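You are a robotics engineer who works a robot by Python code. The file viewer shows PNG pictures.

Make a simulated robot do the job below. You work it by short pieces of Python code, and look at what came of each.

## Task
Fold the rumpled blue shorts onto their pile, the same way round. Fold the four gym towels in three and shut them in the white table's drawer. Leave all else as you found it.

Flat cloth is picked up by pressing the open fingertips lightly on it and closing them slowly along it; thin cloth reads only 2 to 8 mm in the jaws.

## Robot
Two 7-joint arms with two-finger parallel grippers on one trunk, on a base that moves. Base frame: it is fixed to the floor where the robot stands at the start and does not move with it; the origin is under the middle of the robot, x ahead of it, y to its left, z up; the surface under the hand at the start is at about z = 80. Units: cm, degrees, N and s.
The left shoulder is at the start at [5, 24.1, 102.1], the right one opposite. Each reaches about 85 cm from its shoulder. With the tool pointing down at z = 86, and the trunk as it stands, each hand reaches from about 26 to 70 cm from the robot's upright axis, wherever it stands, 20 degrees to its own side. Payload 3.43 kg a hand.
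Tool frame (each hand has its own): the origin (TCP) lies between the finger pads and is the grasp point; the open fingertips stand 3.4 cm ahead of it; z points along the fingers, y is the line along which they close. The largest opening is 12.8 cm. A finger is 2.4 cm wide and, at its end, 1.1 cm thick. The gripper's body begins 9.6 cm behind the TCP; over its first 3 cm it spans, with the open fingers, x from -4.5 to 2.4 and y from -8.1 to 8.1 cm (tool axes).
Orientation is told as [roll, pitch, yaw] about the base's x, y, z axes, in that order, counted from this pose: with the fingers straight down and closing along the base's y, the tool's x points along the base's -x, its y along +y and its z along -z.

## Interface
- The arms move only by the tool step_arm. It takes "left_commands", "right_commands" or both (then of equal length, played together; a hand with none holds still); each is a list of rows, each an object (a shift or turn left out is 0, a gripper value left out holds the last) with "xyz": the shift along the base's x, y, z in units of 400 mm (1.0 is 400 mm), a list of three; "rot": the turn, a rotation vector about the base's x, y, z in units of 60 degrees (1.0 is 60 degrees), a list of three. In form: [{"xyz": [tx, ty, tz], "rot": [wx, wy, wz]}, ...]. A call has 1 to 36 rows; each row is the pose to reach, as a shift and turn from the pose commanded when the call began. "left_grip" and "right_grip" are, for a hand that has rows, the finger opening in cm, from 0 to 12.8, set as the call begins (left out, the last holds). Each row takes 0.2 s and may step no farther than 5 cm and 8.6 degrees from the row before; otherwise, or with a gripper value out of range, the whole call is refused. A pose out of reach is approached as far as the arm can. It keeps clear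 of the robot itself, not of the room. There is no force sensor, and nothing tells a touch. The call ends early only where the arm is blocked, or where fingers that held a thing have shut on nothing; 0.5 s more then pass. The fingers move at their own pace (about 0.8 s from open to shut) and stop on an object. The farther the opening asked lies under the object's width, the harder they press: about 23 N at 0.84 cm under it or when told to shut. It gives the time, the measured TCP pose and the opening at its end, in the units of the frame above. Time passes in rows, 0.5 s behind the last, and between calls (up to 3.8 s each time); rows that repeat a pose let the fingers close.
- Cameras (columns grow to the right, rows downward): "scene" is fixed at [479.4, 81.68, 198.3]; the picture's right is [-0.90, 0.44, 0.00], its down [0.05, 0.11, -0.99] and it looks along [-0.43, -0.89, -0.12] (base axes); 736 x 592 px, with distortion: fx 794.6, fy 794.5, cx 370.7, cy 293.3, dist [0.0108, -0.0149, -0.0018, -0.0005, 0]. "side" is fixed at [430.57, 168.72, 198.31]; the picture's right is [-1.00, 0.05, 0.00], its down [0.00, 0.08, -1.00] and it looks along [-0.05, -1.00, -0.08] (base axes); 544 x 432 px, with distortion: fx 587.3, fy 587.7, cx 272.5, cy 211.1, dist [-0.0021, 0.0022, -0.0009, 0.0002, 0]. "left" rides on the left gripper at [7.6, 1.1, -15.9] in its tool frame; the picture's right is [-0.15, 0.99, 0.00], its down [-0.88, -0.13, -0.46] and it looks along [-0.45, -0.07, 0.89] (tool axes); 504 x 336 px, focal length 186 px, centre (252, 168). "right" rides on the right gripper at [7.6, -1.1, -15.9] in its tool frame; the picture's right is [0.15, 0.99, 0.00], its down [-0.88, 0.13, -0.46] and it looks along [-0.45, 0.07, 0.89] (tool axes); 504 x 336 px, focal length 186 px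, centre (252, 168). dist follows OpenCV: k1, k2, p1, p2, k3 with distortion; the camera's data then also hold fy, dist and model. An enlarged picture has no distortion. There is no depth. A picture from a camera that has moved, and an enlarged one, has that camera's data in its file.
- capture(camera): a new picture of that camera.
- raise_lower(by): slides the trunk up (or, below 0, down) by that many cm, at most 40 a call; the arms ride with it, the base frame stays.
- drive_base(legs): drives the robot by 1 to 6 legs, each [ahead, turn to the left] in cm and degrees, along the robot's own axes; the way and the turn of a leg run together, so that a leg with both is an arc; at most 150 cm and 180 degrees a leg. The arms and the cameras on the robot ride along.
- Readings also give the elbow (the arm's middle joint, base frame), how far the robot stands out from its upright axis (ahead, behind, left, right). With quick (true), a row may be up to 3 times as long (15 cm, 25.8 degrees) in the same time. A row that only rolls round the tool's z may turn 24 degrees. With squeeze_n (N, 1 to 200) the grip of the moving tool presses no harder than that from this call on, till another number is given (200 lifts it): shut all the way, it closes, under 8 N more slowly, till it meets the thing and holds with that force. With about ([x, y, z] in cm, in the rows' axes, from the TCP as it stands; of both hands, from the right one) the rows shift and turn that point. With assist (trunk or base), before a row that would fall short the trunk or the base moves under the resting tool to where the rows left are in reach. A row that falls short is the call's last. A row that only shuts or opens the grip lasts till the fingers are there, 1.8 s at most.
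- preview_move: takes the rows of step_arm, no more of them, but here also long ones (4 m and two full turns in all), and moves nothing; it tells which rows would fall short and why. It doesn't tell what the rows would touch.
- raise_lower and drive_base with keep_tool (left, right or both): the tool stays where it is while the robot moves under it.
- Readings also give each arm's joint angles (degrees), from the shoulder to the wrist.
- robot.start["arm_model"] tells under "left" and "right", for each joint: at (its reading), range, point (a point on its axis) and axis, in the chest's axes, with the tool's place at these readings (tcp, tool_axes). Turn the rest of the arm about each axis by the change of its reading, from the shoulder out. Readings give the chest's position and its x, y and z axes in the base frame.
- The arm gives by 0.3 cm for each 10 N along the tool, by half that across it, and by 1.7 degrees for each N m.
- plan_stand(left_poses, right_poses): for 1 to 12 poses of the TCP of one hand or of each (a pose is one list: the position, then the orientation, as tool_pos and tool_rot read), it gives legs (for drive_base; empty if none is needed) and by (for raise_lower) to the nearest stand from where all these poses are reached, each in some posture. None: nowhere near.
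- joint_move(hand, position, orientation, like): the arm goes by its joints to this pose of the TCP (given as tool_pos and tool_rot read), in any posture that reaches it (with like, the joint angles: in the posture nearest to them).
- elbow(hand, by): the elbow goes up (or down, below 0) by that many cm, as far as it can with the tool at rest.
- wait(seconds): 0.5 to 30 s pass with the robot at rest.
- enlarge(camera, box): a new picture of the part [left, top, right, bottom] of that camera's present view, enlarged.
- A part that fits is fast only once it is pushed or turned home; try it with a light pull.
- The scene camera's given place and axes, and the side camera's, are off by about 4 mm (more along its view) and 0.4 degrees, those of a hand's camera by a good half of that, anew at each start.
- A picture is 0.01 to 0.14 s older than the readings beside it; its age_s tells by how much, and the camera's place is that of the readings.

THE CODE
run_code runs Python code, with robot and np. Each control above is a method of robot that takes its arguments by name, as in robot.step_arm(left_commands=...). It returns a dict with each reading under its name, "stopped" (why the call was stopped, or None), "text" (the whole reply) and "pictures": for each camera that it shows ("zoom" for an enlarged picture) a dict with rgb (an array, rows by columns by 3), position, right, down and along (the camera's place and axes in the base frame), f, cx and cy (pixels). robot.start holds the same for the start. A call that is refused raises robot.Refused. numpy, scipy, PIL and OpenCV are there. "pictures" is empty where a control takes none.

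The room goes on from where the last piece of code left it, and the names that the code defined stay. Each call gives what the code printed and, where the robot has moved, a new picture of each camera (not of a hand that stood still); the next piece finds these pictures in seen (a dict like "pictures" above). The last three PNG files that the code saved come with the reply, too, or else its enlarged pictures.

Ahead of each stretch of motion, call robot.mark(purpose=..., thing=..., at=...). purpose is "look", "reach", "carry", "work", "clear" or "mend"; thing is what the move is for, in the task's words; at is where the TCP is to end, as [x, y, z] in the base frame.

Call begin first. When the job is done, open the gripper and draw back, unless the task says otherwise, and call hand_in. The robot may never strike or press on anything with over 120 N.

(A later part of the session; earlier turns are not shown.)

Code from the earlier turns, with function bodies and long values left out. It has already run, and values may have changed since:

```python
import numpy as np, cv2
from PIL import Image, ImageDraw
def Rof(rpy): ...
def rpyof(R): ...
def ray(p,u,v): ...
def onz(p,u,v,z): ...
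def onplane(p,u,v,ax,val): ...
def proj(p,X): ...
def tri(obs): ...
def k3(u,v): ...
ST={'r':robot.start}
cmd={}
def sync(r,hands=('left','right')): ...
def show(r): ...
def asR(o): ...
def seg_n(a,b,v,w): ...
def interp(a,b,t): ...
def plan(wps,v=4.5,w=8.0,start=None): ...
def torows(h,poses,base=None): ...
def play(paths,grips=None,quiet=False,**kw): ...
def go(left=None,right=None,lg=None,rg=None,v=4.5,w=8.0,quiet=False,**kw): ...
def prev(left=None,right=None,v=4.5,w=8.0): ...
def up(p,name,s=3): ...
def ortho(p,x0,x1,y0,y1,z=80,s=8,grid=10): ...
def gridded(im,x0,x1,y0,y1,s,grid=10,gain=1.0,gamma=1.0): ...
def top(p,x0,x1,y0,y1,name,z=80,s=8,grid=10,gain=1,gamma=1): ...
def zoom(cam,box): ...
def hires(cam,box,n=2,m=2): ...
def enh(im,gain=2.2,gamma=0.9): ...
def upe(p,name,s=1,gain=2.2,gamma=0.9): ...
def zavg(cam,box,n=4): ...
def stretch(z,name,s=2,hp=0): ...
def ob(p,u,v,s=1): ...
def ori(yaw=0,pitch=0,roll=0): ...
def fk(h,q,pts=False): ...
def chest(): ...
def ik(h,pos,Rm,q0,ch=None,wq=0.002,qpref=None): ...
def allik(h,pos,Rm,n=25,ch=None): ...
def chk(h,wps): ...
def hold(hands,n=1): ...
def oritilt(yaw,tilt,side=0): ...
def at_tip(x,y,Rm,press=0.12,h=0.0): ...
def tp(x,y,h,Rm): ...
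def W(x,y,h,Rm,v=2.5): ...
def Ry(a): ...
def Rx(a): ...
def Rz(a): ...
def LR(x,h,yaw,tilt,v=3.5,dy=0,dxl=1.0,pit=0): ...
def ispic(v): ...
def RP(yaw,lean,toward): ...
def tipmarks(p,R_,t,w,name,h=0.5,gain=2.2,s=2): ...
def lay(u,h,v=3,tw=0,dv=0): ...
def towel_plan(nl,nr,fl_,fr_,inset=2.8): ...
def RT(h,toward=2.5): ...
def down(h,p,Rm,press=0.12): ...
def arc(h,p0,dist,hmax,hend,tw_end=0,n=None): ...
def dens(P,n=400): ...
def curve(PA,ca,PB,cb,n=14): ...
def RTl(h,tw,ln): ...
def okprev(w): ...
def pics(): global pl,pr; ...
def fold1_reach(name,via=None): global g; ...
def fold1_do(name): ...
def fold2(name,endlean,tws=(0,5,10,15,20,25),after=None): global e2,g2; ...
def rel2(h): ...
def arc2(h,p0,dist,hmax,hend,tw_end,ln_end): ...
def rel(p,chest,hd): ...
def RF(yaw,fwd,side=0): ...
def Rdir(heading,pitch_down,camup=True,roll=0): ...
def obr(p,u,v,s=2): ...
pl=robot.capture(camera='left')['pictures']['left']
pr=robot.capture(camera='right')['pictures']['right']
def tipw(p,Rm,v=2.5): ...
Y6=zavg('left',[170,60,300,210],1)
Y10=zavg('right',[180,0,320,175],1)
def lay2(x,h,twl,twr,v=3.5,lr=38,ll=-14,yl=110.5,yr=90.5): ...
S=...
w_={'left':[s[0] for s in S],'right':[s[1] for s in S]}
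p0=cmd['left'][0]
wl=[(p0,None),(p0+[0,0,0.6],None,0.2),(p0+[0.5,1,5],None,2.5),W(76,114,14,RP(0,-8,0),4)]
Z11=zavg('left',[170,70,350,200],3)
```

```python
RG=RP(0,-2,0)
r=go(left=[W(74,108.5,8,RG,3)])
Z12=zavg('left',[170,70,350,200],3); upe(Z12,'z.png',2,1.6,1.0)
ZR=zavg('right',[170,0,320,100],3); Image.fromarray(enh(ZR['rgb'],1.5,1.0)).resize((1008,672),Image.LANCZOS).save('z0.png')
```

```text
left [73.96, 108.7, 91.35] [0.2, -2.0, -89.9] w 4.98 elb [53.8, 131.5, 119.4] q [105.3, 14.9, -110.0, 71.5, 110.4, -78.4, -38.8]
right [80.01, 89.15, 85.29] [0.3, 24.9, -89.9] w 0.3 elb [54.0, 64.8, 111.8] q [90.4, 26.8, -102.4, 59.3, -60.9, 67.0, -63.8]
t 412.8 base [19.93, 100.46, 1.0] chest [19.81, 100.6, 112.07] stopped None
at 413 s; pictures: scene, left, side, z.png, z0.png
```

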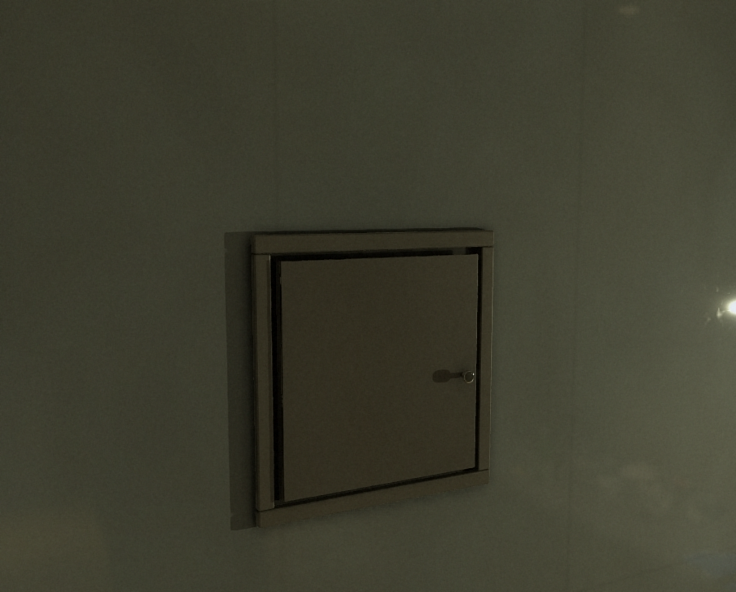

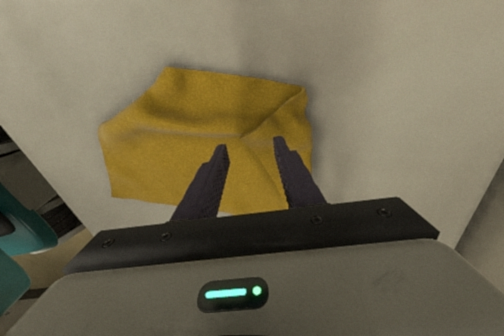

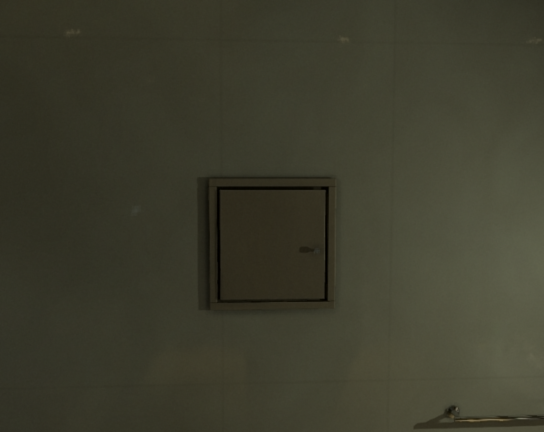

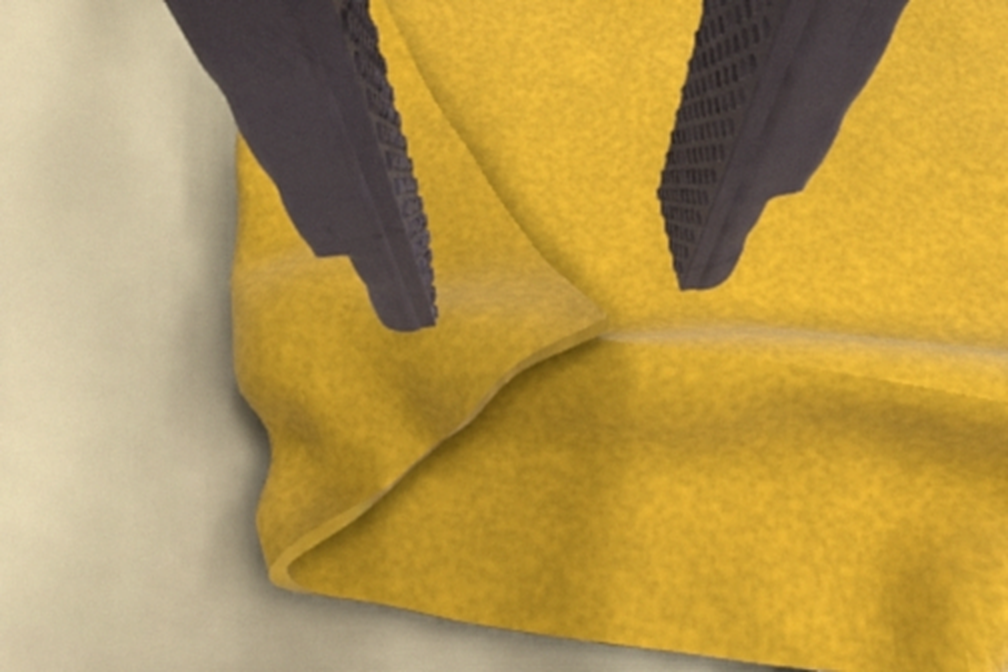

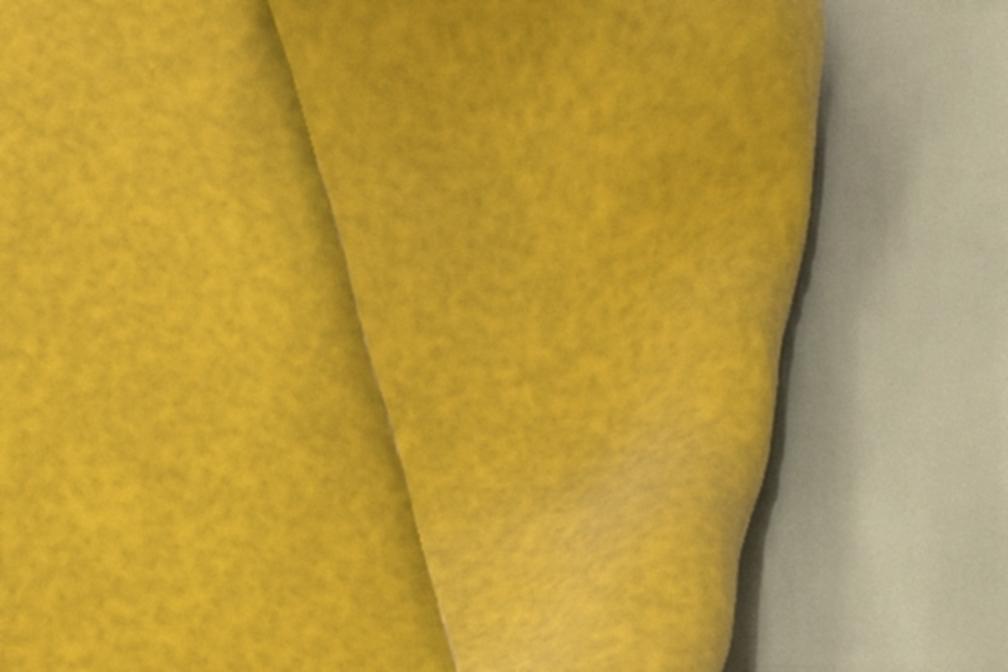

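```python
for nm,a_,b_ in [('R1',(631,261),(606,319)),('fold',(386,447),(277,578)),('edge kink',(556,297),(512,374)),('corner2',(937,522),None)]:
    if b_ is None: continue
    X,e=tri([ob(Z11,*a_,2),ob(Z12,*b_,2)]); print(nm,X.round(2),e)
# dense stereo on the terry texture
def height(PA,PB,x,y,zs=np.arange(80,86,0.1),w=0.9):
    ga=PA['rgbf'].mean(-1); gb=PB['rgbf'].mean(-1)
    ga=ga-cv2.GaussianBlur(ga,(0,0),4); gb=gb-cv2.GaussianBlur(gb,(0,0),5)
    from scipy.ndimage import map_coordinates
    gx,gy=np.meshgrid(np.linspace(-w,w,21),np.linspace(-w*.6,w*.6,15)); best=(-1,0)
    for z in zs:
        P=np.stack([x+gx.ravel(),y+gy.ravel(),np.full(gx.size,z)],1)
        ua=np.array([proj(PA,p) for p in P]); ub=np.array([proj(PB,p) for p in P])
        a=map_coordinates(ga,[ua[:,1],ua[:,0]],order=1); b=map_coordinates(gb,[ub[:,1],ub[:,0]],order=1)
        c=np.corrcoef(a,b)[0,1]
        if c>best[0]: best=(c,z)
    return round(best[1],1),round(best[0],2)
for x,y in [(70,109),(70,110.5),(70,112.5),(72,106),(74.5,108.3),(76,108.5),(76,110),(74,113)]: print(x,y,height(Z11,Z12,x,y))
```

```text
R1 [ 72.37 108.37  82.46] [np.float64(0.25), np.float64(0.34)]
fold [ 81.27 113.44  81.79] [np.float64(0.55), np.float64(0.72)]
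edge kink [ 75.11 109.56  82.82] [np.float64(0.93), np.float64(1.23)]
70 109 (np.float64(85.6), np.float64(0.17))
70 110.5 (np.float64(82.0), np.float64(0.67))
70 112.5 (np.float64(80.3), np.float64(0.85))
72 106 (np.float64(85.6), np.float64(0.6))
74.5 108.3 (np.float64(82.8), np.float64(0.67))
76 108.5 (np.float64(82.6), np.float64(0.53))
76 110 (np.float64(82.2), np.float64(0.87))
74 113 (np.float64(80.2), np.float64(0.84))
at 413 s; pictures: none, as the robot has not moved
```

```python
RG=RP(0,-2,-2)
r=go(left=[W(74.1,108.2,1.7,RG,1.8)])
upe(zavg('left',[170,70,350,200],1),'z0.png',2,1.6,1.0)
r=play(hold(['left'],1),{'left':0},squeeze_n=30)
upe(zavg('left',[170,70,350,200],2),'z.png',2,1.6,1.0)
```

```text
left [73.89, 108.29, 85.03] [2.0, -1.9, -90.0] w 4.98 elb [54.4, 131.2, 116.7] q [100.3, 14.4, -113.5, 73.6, 105.6, -70.5, -36.1]
right [80.02, 89.11, 85.28] [0.3, 24.9, -89.9] w 0.3 elb [54.0, 64.8, 111.8] q [90.4, 26.8, -102.4, 59.3, -60.9, 67.0, -63.8]
t 414.1 base [19.93, 100.46, 1.0] chest [19.82, 100.57, 112.05] stopped None
left [73.95, 108.37, 85.07] [2.1, -2.0, -90.0] w 0.49 elb [54.4, 131.3, 116.7] q [100.3, 14.6, -113.4, 73.6, 105.6, -70.5, -36.2]
right [80.02, 89.12, 85.27] [0.3, 24.9, -89.9] w 0.3 elb [54.0, 64.8, 111.8] q [90.4, 26.8, -102.4, 59.3, -60.9, 67.0, -63.8]
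t 415.6 base [19.93, 100.46, 1.0] chest [19.82, 100.58, 112.05] stopped None
at 416 s; pictures: scene, left, side, z0.png, z.png
```

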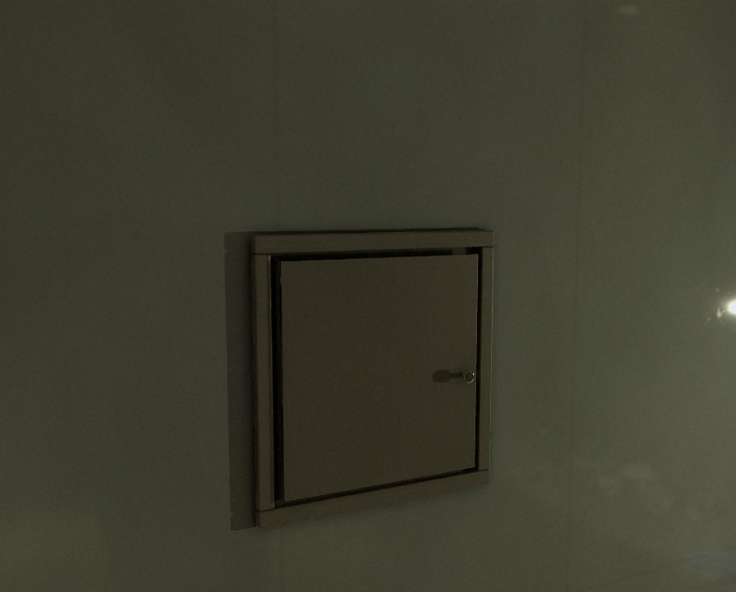

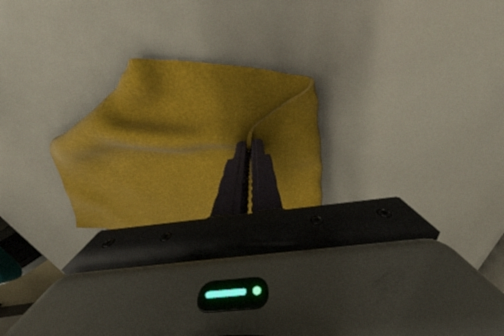

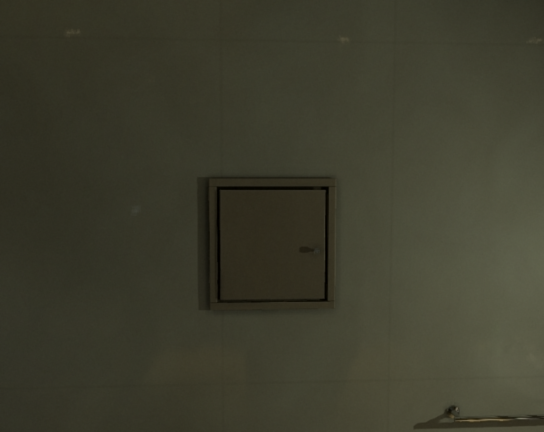

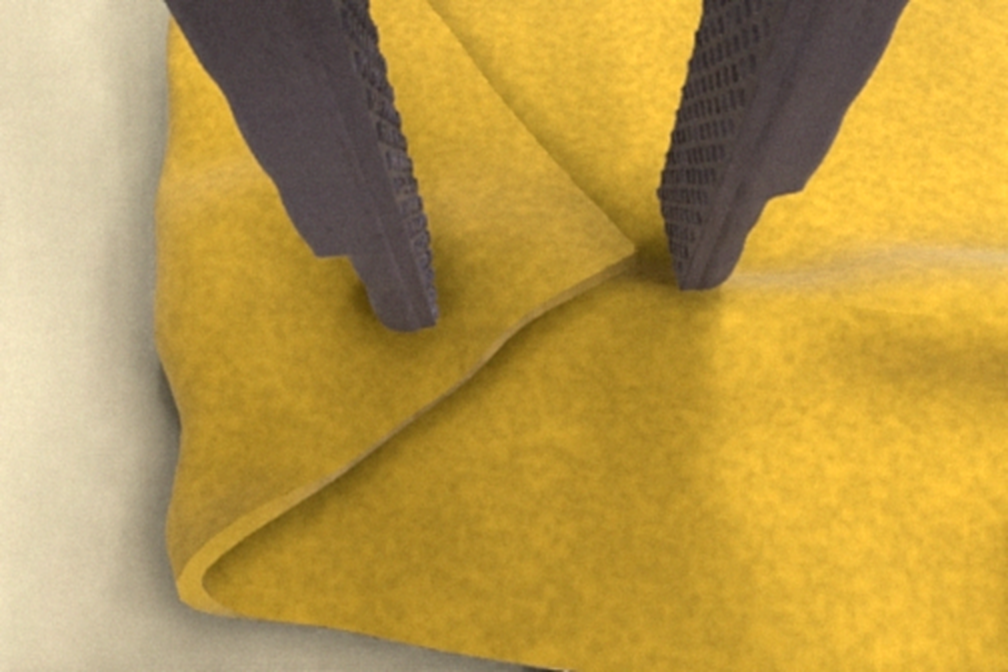

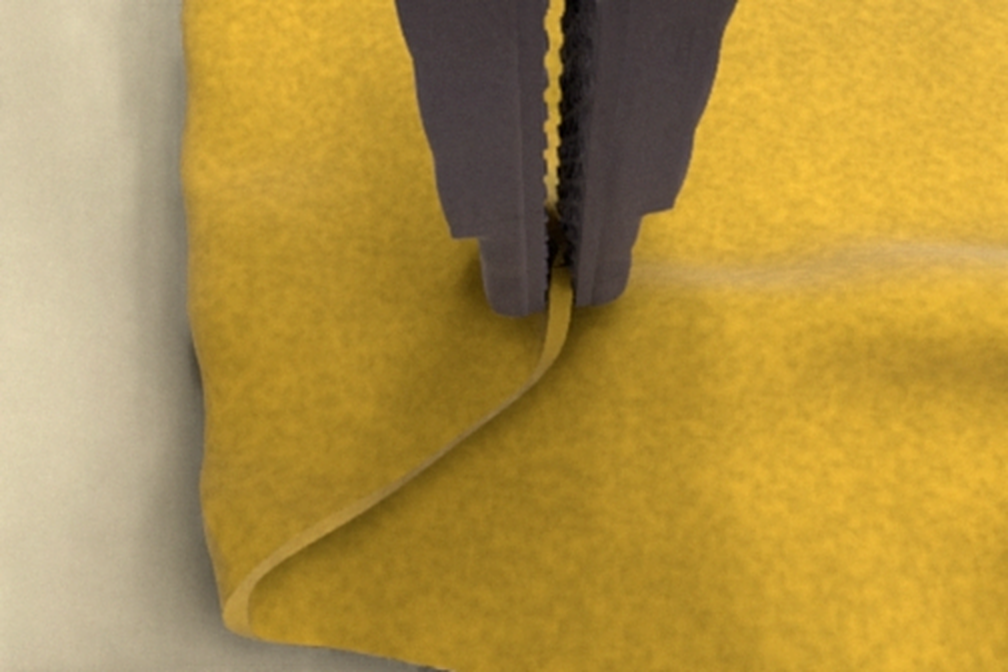

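```python
pics()
from PIL import Image
Image.fromarray(pl['rgb']).resize((1008,672),Image.LANCZOS).save('l.png')
Image.fromarray(pr['rgb']).resize((1008,672),Image.LANCZOS).save('r.png')
show(ST['r'])
```

```text
left [73.95, 108.37, 85.07] [2.1, -2.0, -90.0] w 0.49 elb [54.4, 131.3, 116.7] q [100.3, 14.6, -113.4, 73.6, 105.6, -70.5, -36.2]
right [80.02, 89.12, 85.27] [0.3, 24.9, -89.9] w 0.3 elb [54.0, 64.8, 111.8] q [90.4, 26.8, -102.4, 59.3, -60.9, 67.0, -63.8]
t 415.6 base [19.93, 100.46, 1.0] chest [19.82, 100.58, 112.05] stopped None
at 416 s; pictures: l.png, r.png
```

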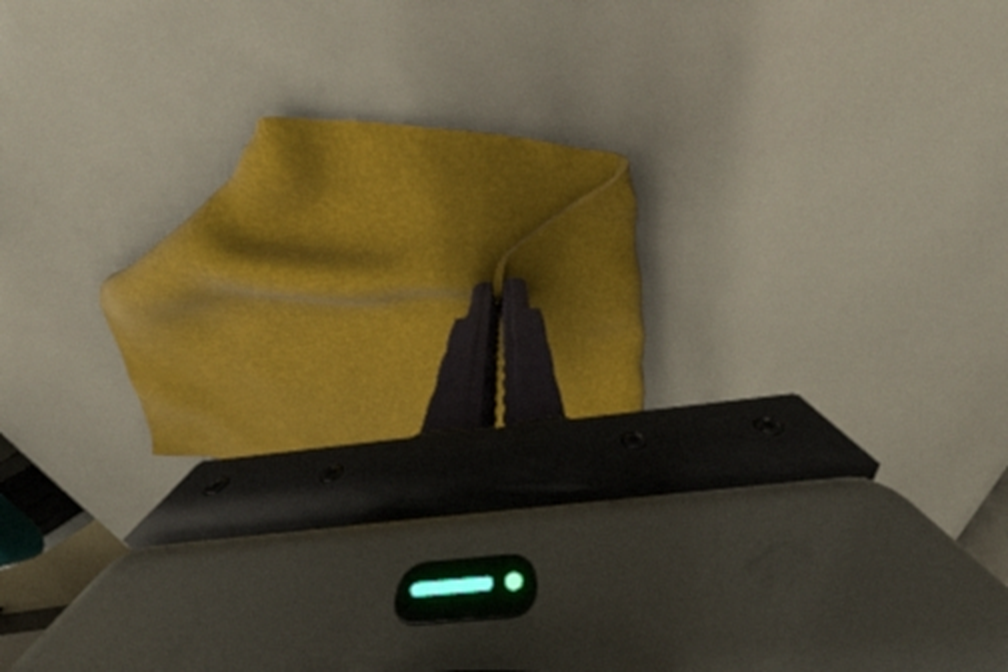

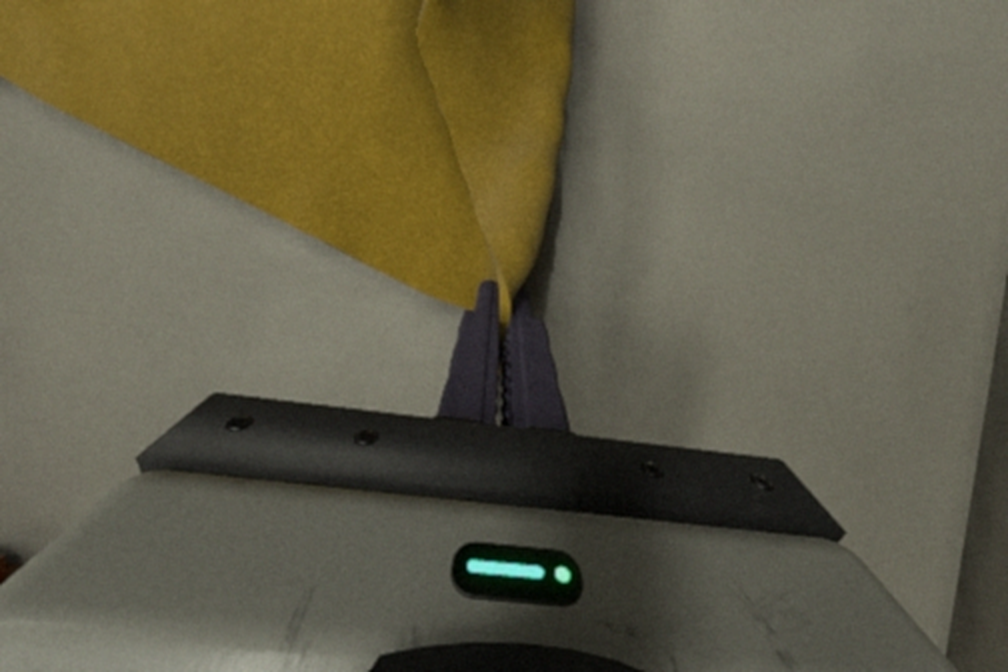

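```python
top(pl,38,92,80,128,'l.png',z=80.7,s=14,grid=5,gain=1.4)
top(pr,38,92,80,128,'r.png',z=80.7,s=14,grid=5,gain=1.4)
upe(zavg('left',[200,60,340,220],3),'z.png',1.5,1.6,0.9)
```

```text
at 416 s; pictures: l.png, r.png, z.png
```

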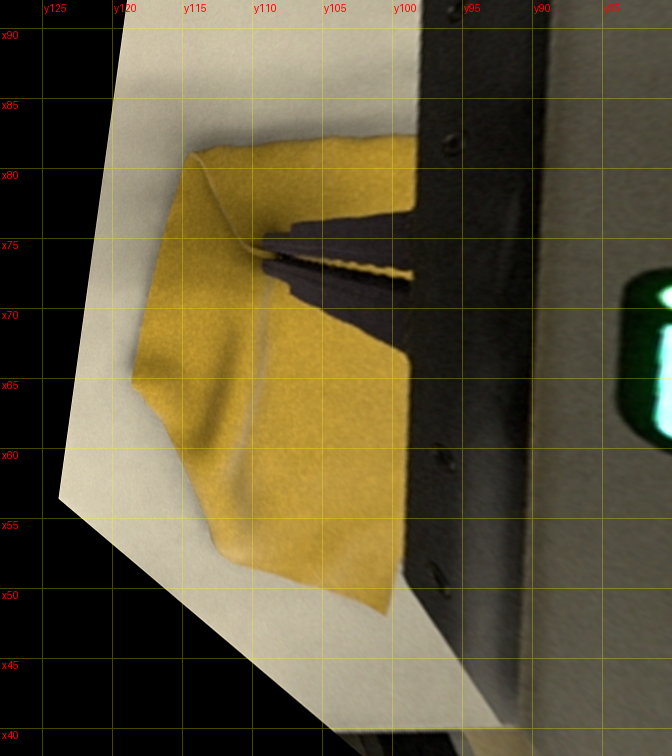

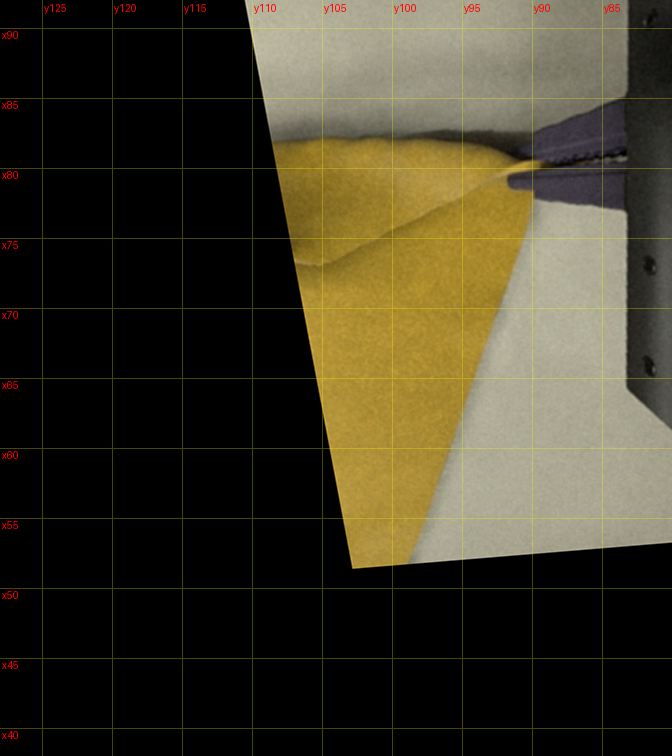

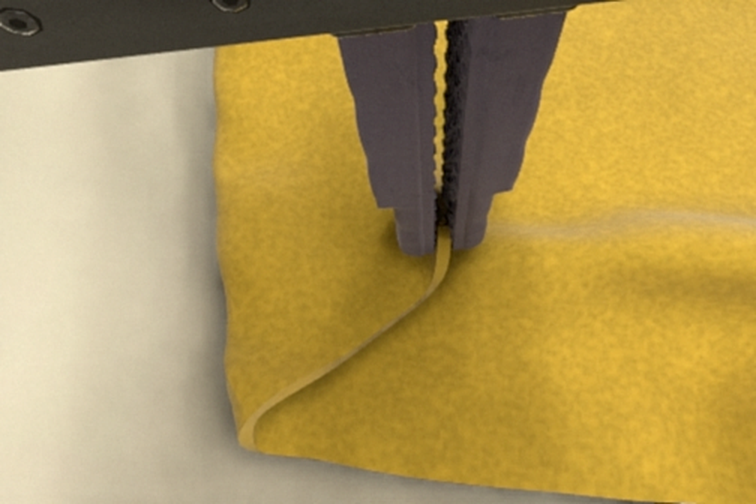

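```python
P=[(W(75,108.6,5,RP(0,-4,-2),2.2),W(79.5,90.5,5,RP(0,26,0),2.2)),
   (W(75,109.4,11,RP(0,-8,-2),3),W(77,90.5,11,RP(0,28,-1),3)),
   (W(71,109.8,20,RP(0,-11,-3),3.5),W(71,90.5,20,RP(0,32,-3),3.5))]
L=[p[0] for p in P]; Rr=[p[1] for p in P]
if okprev({'left':L,'right':Rr}):
    robot.mark(purpose='mend',thing='yellow gym towel',at=list(L[-1][0]))
    go(left=L,right=Rr,squeeze_n=200)
    pics()
    upe(pl,'l.png',2,1.5,0.9); upe(pr,'r.png',2,1.5,0.9)
    upe(zavg('left',[200,90,310,210],3),'z.png',1.5,1.6,0.9)
```

```text
every row is in reach
left [70.81, 110.52, 103.38] [2.9, -10.9, -90.4] w 0.46 elb [49.8, 137.5, 124.5] q [117.0, 26.9, -103.8, 82.5, 118.3, -82.0, -38.2]
right [70.86, 88.7, 102.89] [3.6, 31.8, -88.0] w 0.3 elb [47.6, 56.3, 119.3] q [109.1, 45.4, -97.6, 90.2, -55.8, 71.5, -47.6]
t 417.8 base [19.93, 100.46, 1.0] chest [19.85, 100.58, 111.99] stopped None
at 419 s; pictures: scene, right, left, side, l.png, r.png, z.png
```

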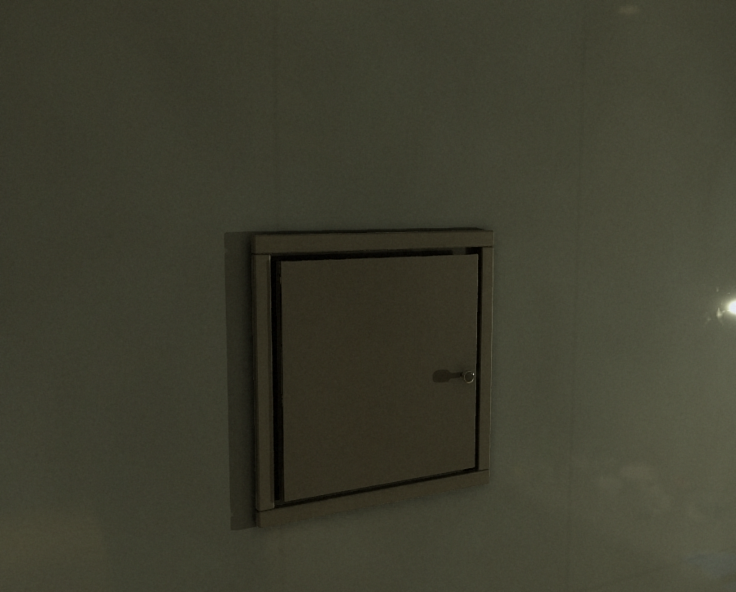

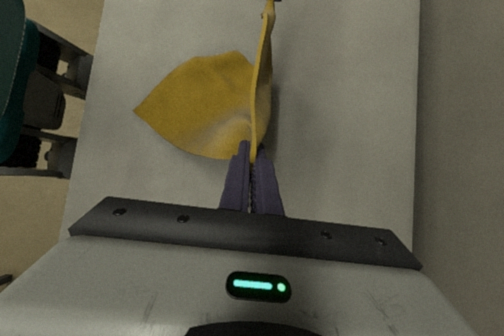

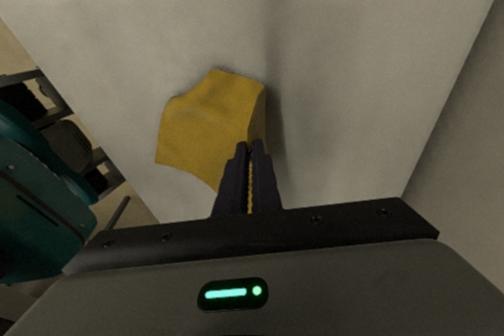

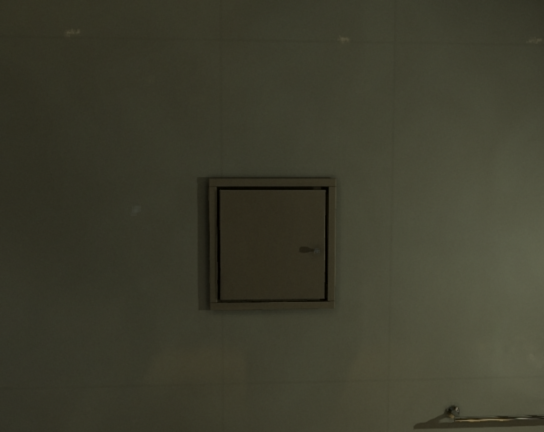

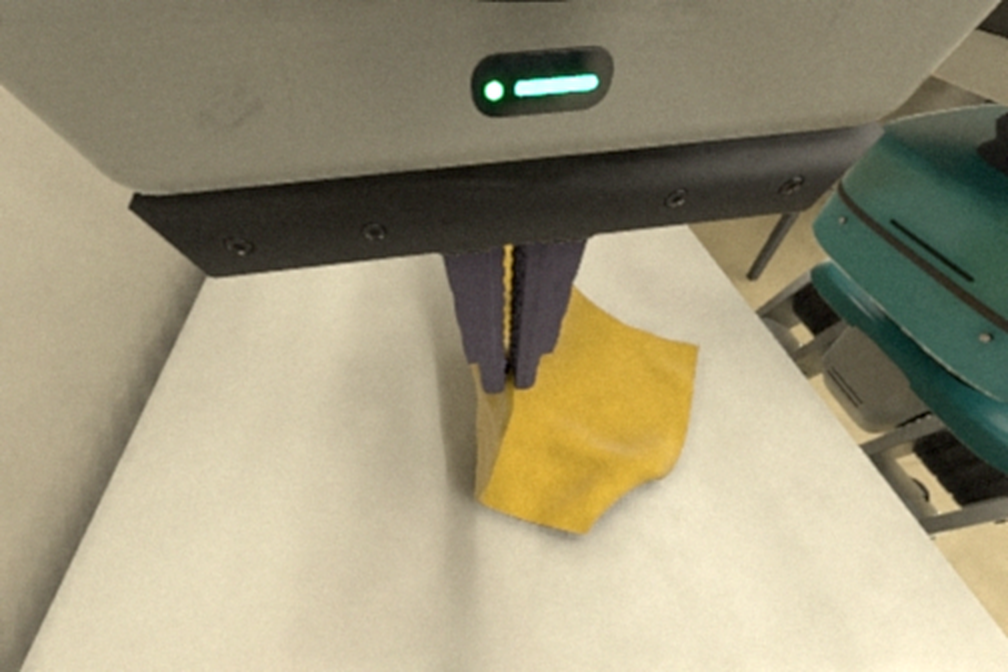

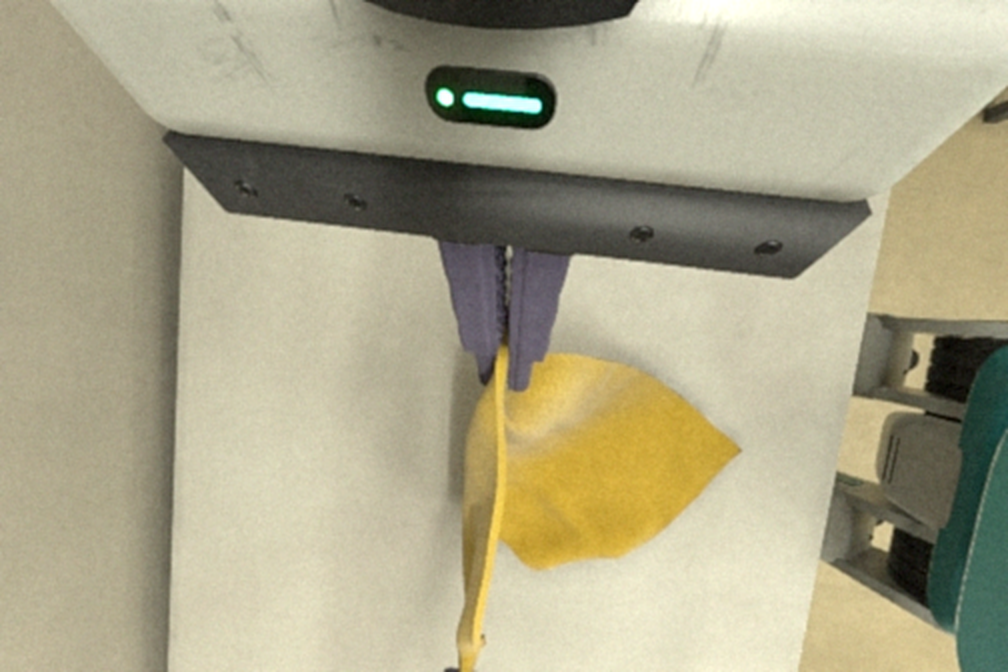

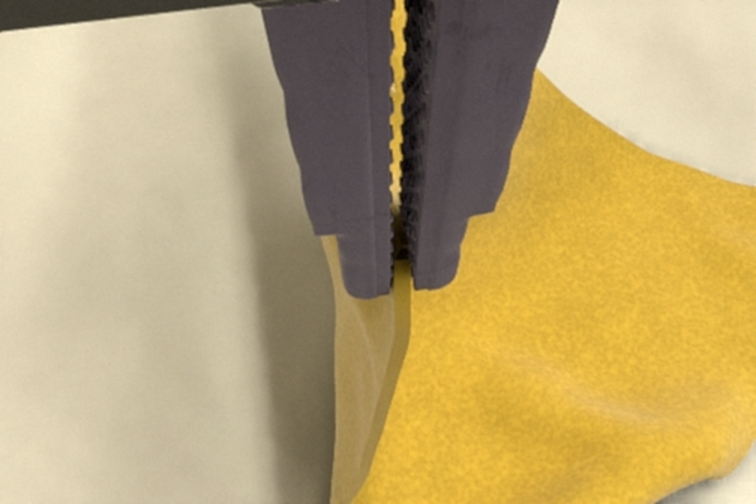

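```python
upe(zavg('right',[230,0,310,60],3),'z.png',1.2,1.6,0.9)
upe(zavg('left',[225,130,275,180],3),'l.png',1.2,1.8,0.8)
# length of top hem
print(cmd['left'][0],cmd['right'][0])
```

```text
[ 70.83 110.45 103.33] [ 70.85  88.7  102.88]
at 419 s; pictures: z.png, l.png
```

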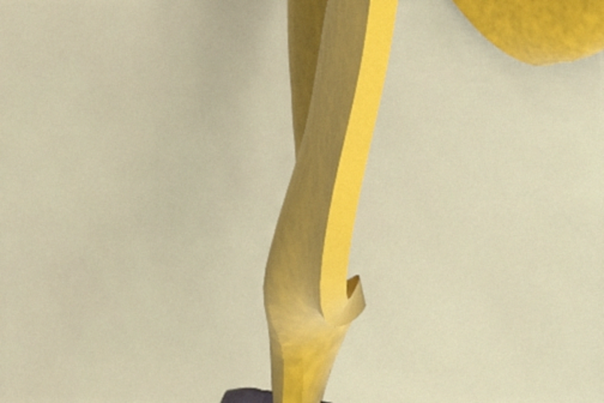

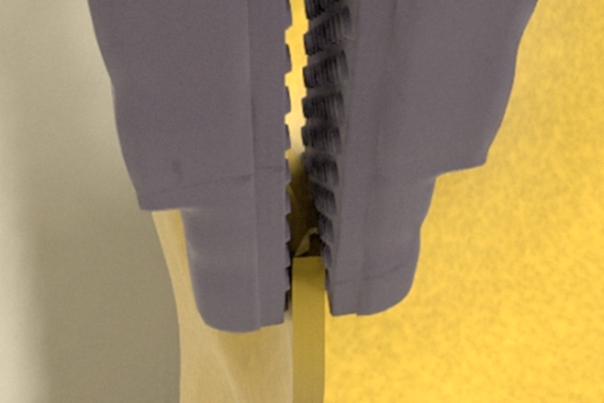

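```python
P=[lay2(62,32,-3,-3,3.5,lr=35,ll=-13,yl=109.8),lay2(54,41,-2,-2,3.5,yl=109.8),lay2(47,40.5,0,0,2.5,yl=109.8)]
L=[p[0] for p in P]; Rr=[p[1] for p in P]
if okprev({'left':L,'right':Rr}):
    robot.mark(purpose='mend',thing='yellow gym towel',at=list(L[-1][0]))
    go(left=L,right=Rr)
    pics()
    upe(pl,'l.png',2,1.5,0.9); upe(pr,'r.png',2,1.5,0.9)
```

```text
every row is in reach
left [46.96, 110.61, 123.84] [0.3, -14.0, -90.0] w 0.46 elb [39.0, 142.1, 133.4] q [144.8, 37.0, -86.8, 100.4, 146.5, -99.7, -13.4]
right [46.99, 88.4, 123.19] [0.2, 38.0, -90.1] w 0.3 elb [37.3, 50.9, 124.9] q [136.7, 59.9, -81.2, 113.4, -31.3, 85.1, -16.6]
t 421.8 base [19.93, 100.46, 1.0] chest [19.83, 100.57, 112.12] stopped None
at 422 s; pictures: scene, right, left, side, l.png, r.png
```

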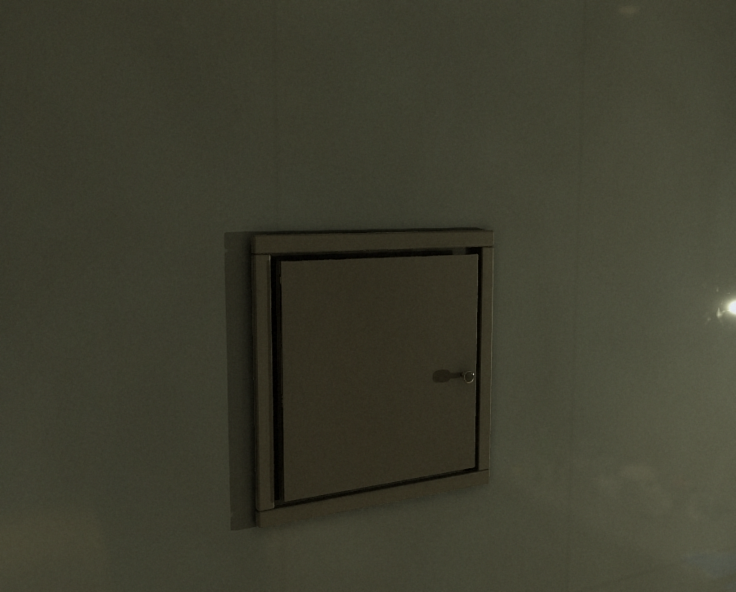

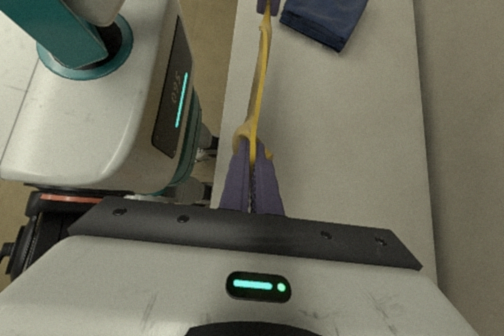

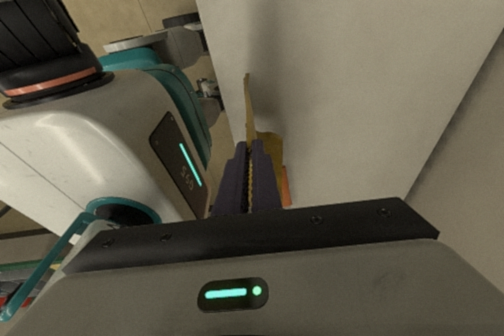

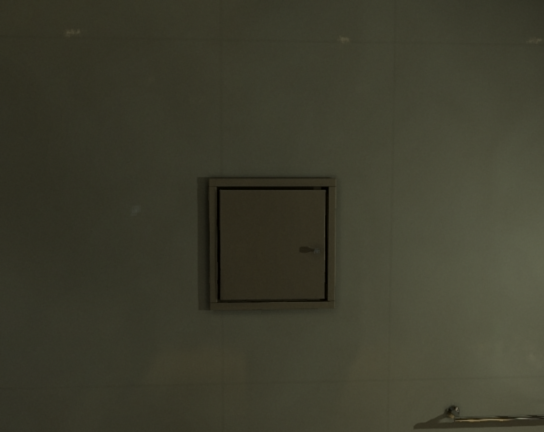

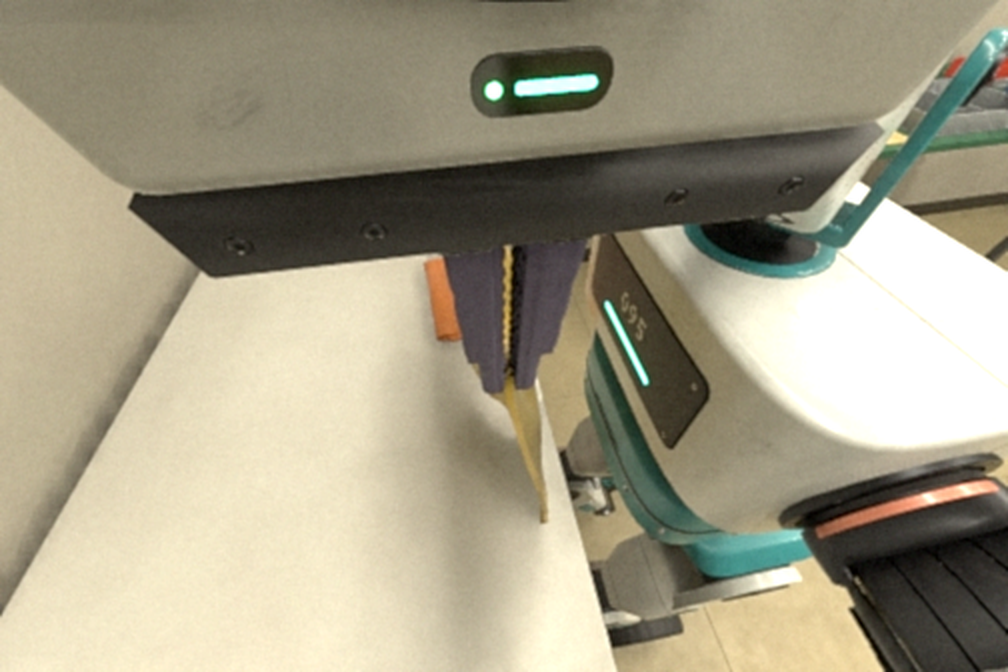

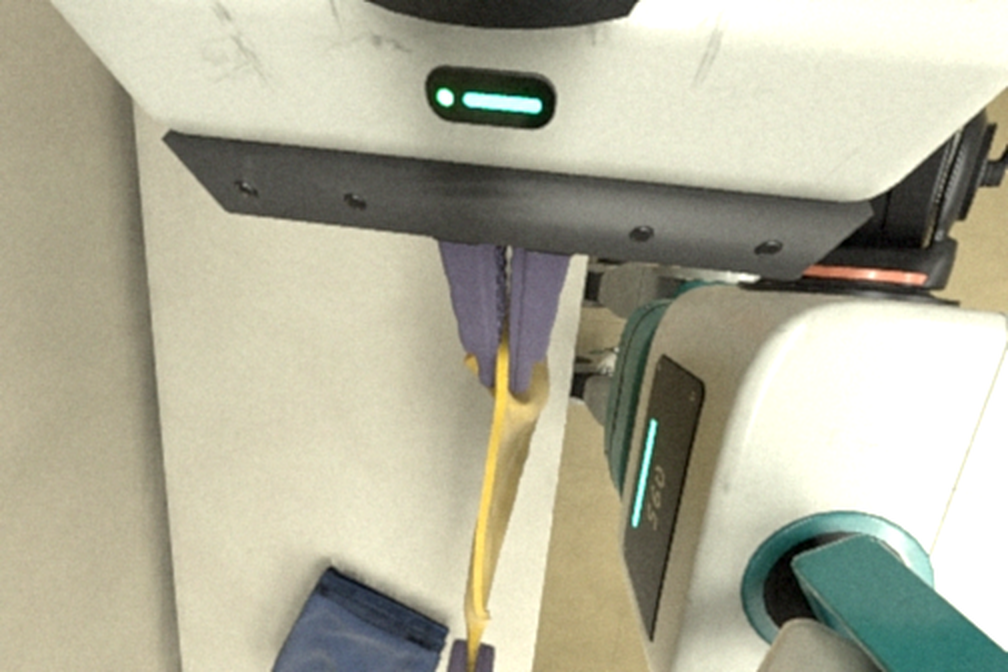

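```python
zl=zavg('left',[215,55,325,215],3); zr=zavg('right',[205,80,315,200],3)
upe(zl,'l.png',1.6,1.8,0.8); upe(zr,'r.png',1.6,1.6,0.8)
print(zl['rgb'].shape,zr['rgb'].shape)
for z in (80,83,86): print(z,onz(pl,247,74,z),onz(pl,283,140,z),onz(pr,272,156,z))
```

```text
(336, 504, 3) (336, 504, 3)
80 [ 46.85 107.6   80.  ] [56.24 83.89 80.  ] [ 56.34 101.56  80.  ]
83 [ 46.92 108.35  83.  ] [55.82 85.88 83.  ] [ 55.82 100.72  83.  ]
86 [ 46.99 109.1   86.  ] [55.39 87.87 86.  ] [55.3  99.88 86.  ]
at 427 s; pictures: l.png, r.png
```

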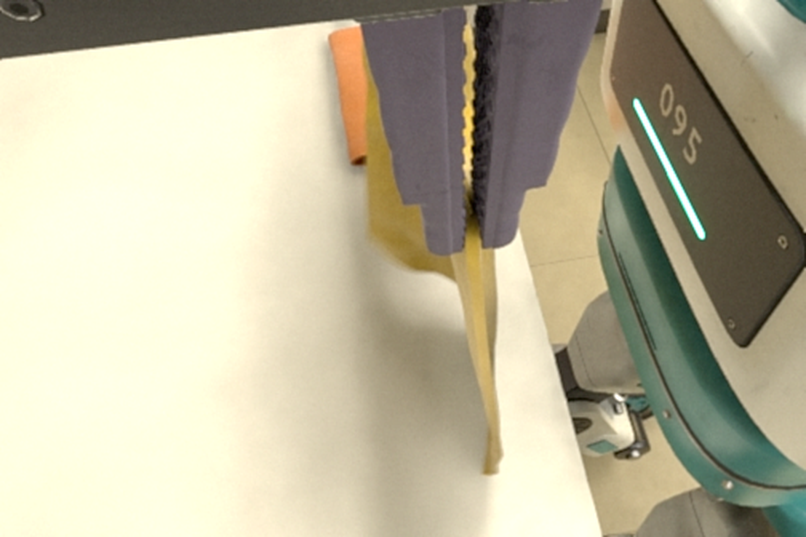

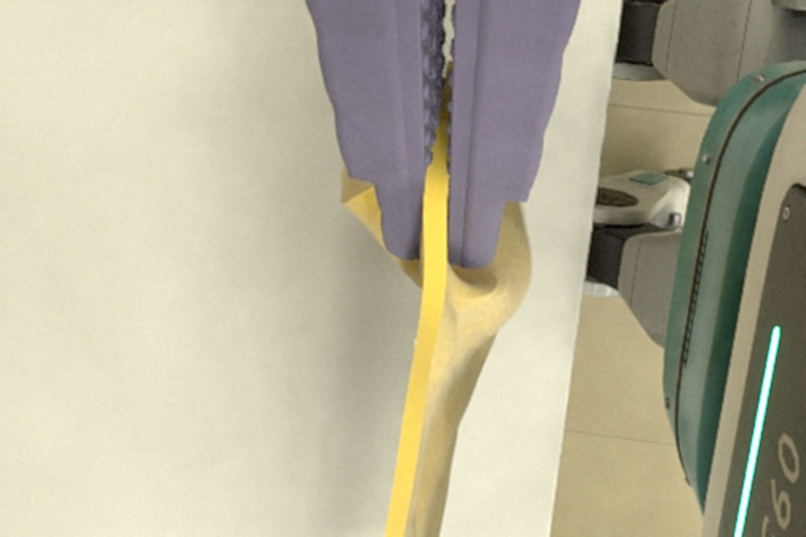

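```python
print(pl['position'],pr['position'])
def rayz(o,zs=(80,85,90,95,100,105,110,115)):
    return [tuple(onz(*o,z).round(1)) for z in zs]
np.set_printoptions(legacy='1.25')
for nm,o in dict(Lcorner=ob(zl,490,470,1.6),Lwave=ob(zl,370,237,1.6),Lwave2=ob(zl,410,268,1.6),Lwave3=ob(zl,455,278,1.6),Ltop=ob(zl,366,60,1.6),Rtip=ob(zr,342,202,1.6),Rtip2=ob(zr,344,170,1.6),Rbulge=ob(zr,530,250,1.6)).items():
    print(nm,rayz(o))
upe(zavg('right',[225,0,300,70],3),'z.png',1.4,1.6,0.8)
upe(zavg('left',[255,120,305,215],3),'l.png',1.6,1.5,0.9)
upe(zavg('right',[225,115,285,175],3),'r.png',1.6,1.5,0.9)
```

```text
[ 48.16 121.9  137.32] [ 45.88  84.6  140.41]
Lcorner [(46.0, 107.5, 80.0), (46.2, 108.7, 85.0), (46.3, 110.0, 90.0), (46.5, 111.3, 95.0), (46.7, 112.5, 100.0), (46.9, 113.8, 105.0), (47.1, 115.0, 110.0), (47.3, 116.3, 115.0)]
Lwave [(55.0, 82.2, 80.0), (54.4, 85.7, 85.0), (53.8, 89.1, 90.0), (53.2, 92.6, 95.0), (52.6, 96.1, 100.0), (52.0, 99.5, 105.0), (51.4, 103.0, 110.0), (50.8, 106.4, 115.0)]
Lwave2 [(51.0, 86.8, 80.0), (50.7, 89.9, 85.0), (50.5, 93.0, 90.0), (50.2, 96.0, 95.0), (50.0, 99.1, 100.0), (49.7, 102.1, 105.0), (49.5, 105.2, 110.0), (49.2, 108.2, 115.0)]
Lwave3 [(46.4, 88.8, 80.0), (46.6, 91.7, 85.0), (46.7, 94.6, 90.0), (46.9, 97.5, 95.0), (47.0, 100.3, 100.0), (47.2, 103.2, 105.0), (47.3, 106.1, 110.0), (47.4, 109.0, 115.0)]
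Ltop [(54.2, 52.2, 80.0), (53.7, 58.3, 85.0), (53.1, 64.4, 90.0), (52.6, 70.5, 95.0), (52.1, 76.5, 100.0), (51.5, 82.6, 105.0), (51.0, 88.7, 110.0), (50.5, 94.8, 115.0)]
Rtip [(56.9, 102.1, 80.0), (56.0, 100.6, 85.0), (55.1, 99.2, 90.0), (54.2, 97.7, 95.0), (53.3, 96.3, 100.0), (52.3, 94.8, 105.0), (51.4, 93.4, 110.0), (50.5, 91.9, 115.0)]
Rtip2 [(57.0, 99.6, 80.0), (56.1, 98.3, 85.0), (55.1, 97.1, 90.0), (54.2, 95.8, 95.0), (53.3, 94.6, 100.0), (52.4, 93.4, 105.0), (51.5, 92.1, 110.0), (50.6, 90.9, 115.0)]
Rbulge [(42.4, 103.8, 80.0), (42.7, 102.2, 85.0), (43.0, 100.6, 90.0), (43.2, 99.0, 95.0), (43.5, 97.4, 100.0), (43.8, 95.9, 105.0), (44.1, 94.3, 110.0), (44.4, 92.7, 115.0)]
at 430 s; pictures: z.png, l.png, r.png
```

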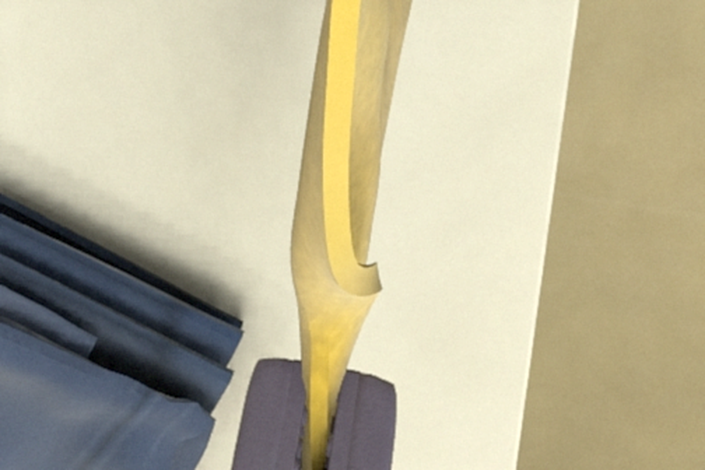

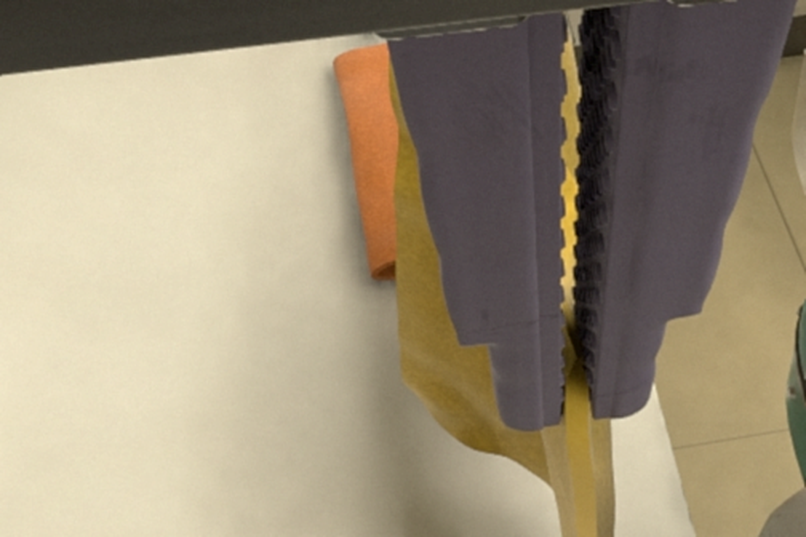

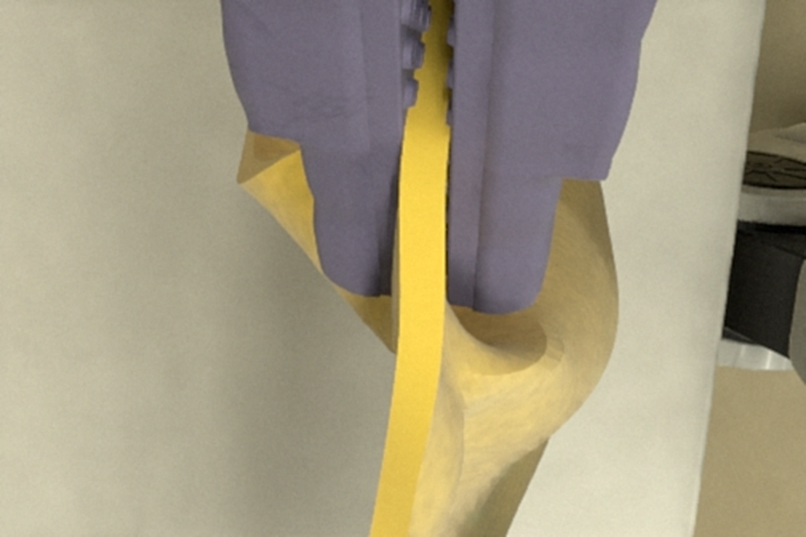

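```python
L=[W(46,109.6,37.5,RP(0,-14,0),2.5)]; Rr=[W(46,90.0,39,RP(0,18,0),2.5)]
if okprev({'left':L,'right':Rr}):
    robot.mark(purpose='mend',thing='yellow gym towel',at=list(L[-1][0]))
    go(left=L,right=Rr,w=5)
    pics()
    zl=zavg('left',[195,55,335,215],2); zr=zavg('right',[185,0,335,200],2)
    upe(zl,'l.png',1.6,1.5,0.9); upe(zr,'r.png',1.6,1.4,0.9)
```

```text
every row is in reach
left [46.02, 110.44, 120.81] [0.2, -14.0, -90.0] w 0.46 elb [38.8, 143.2, 132.6] q [144.2, 39.4, -87.9, 107.8, 146.1, -94.9, -11.8]
right [46.01, 88.95, 122.25] [0.0, 17.9, -90.2] w 0.3 elb [39.3, 56.0, 130.7] q [143.3, 45.7, -84.8, 108.3, -33.1, 97.2, -10.8]
t 430.8 base [19.93, 100.46, 1.0] chest [19.82, 100.55, 112.1] stopped None
at 432 s; pictures: scene, right, left, side, l.png, r.png
```

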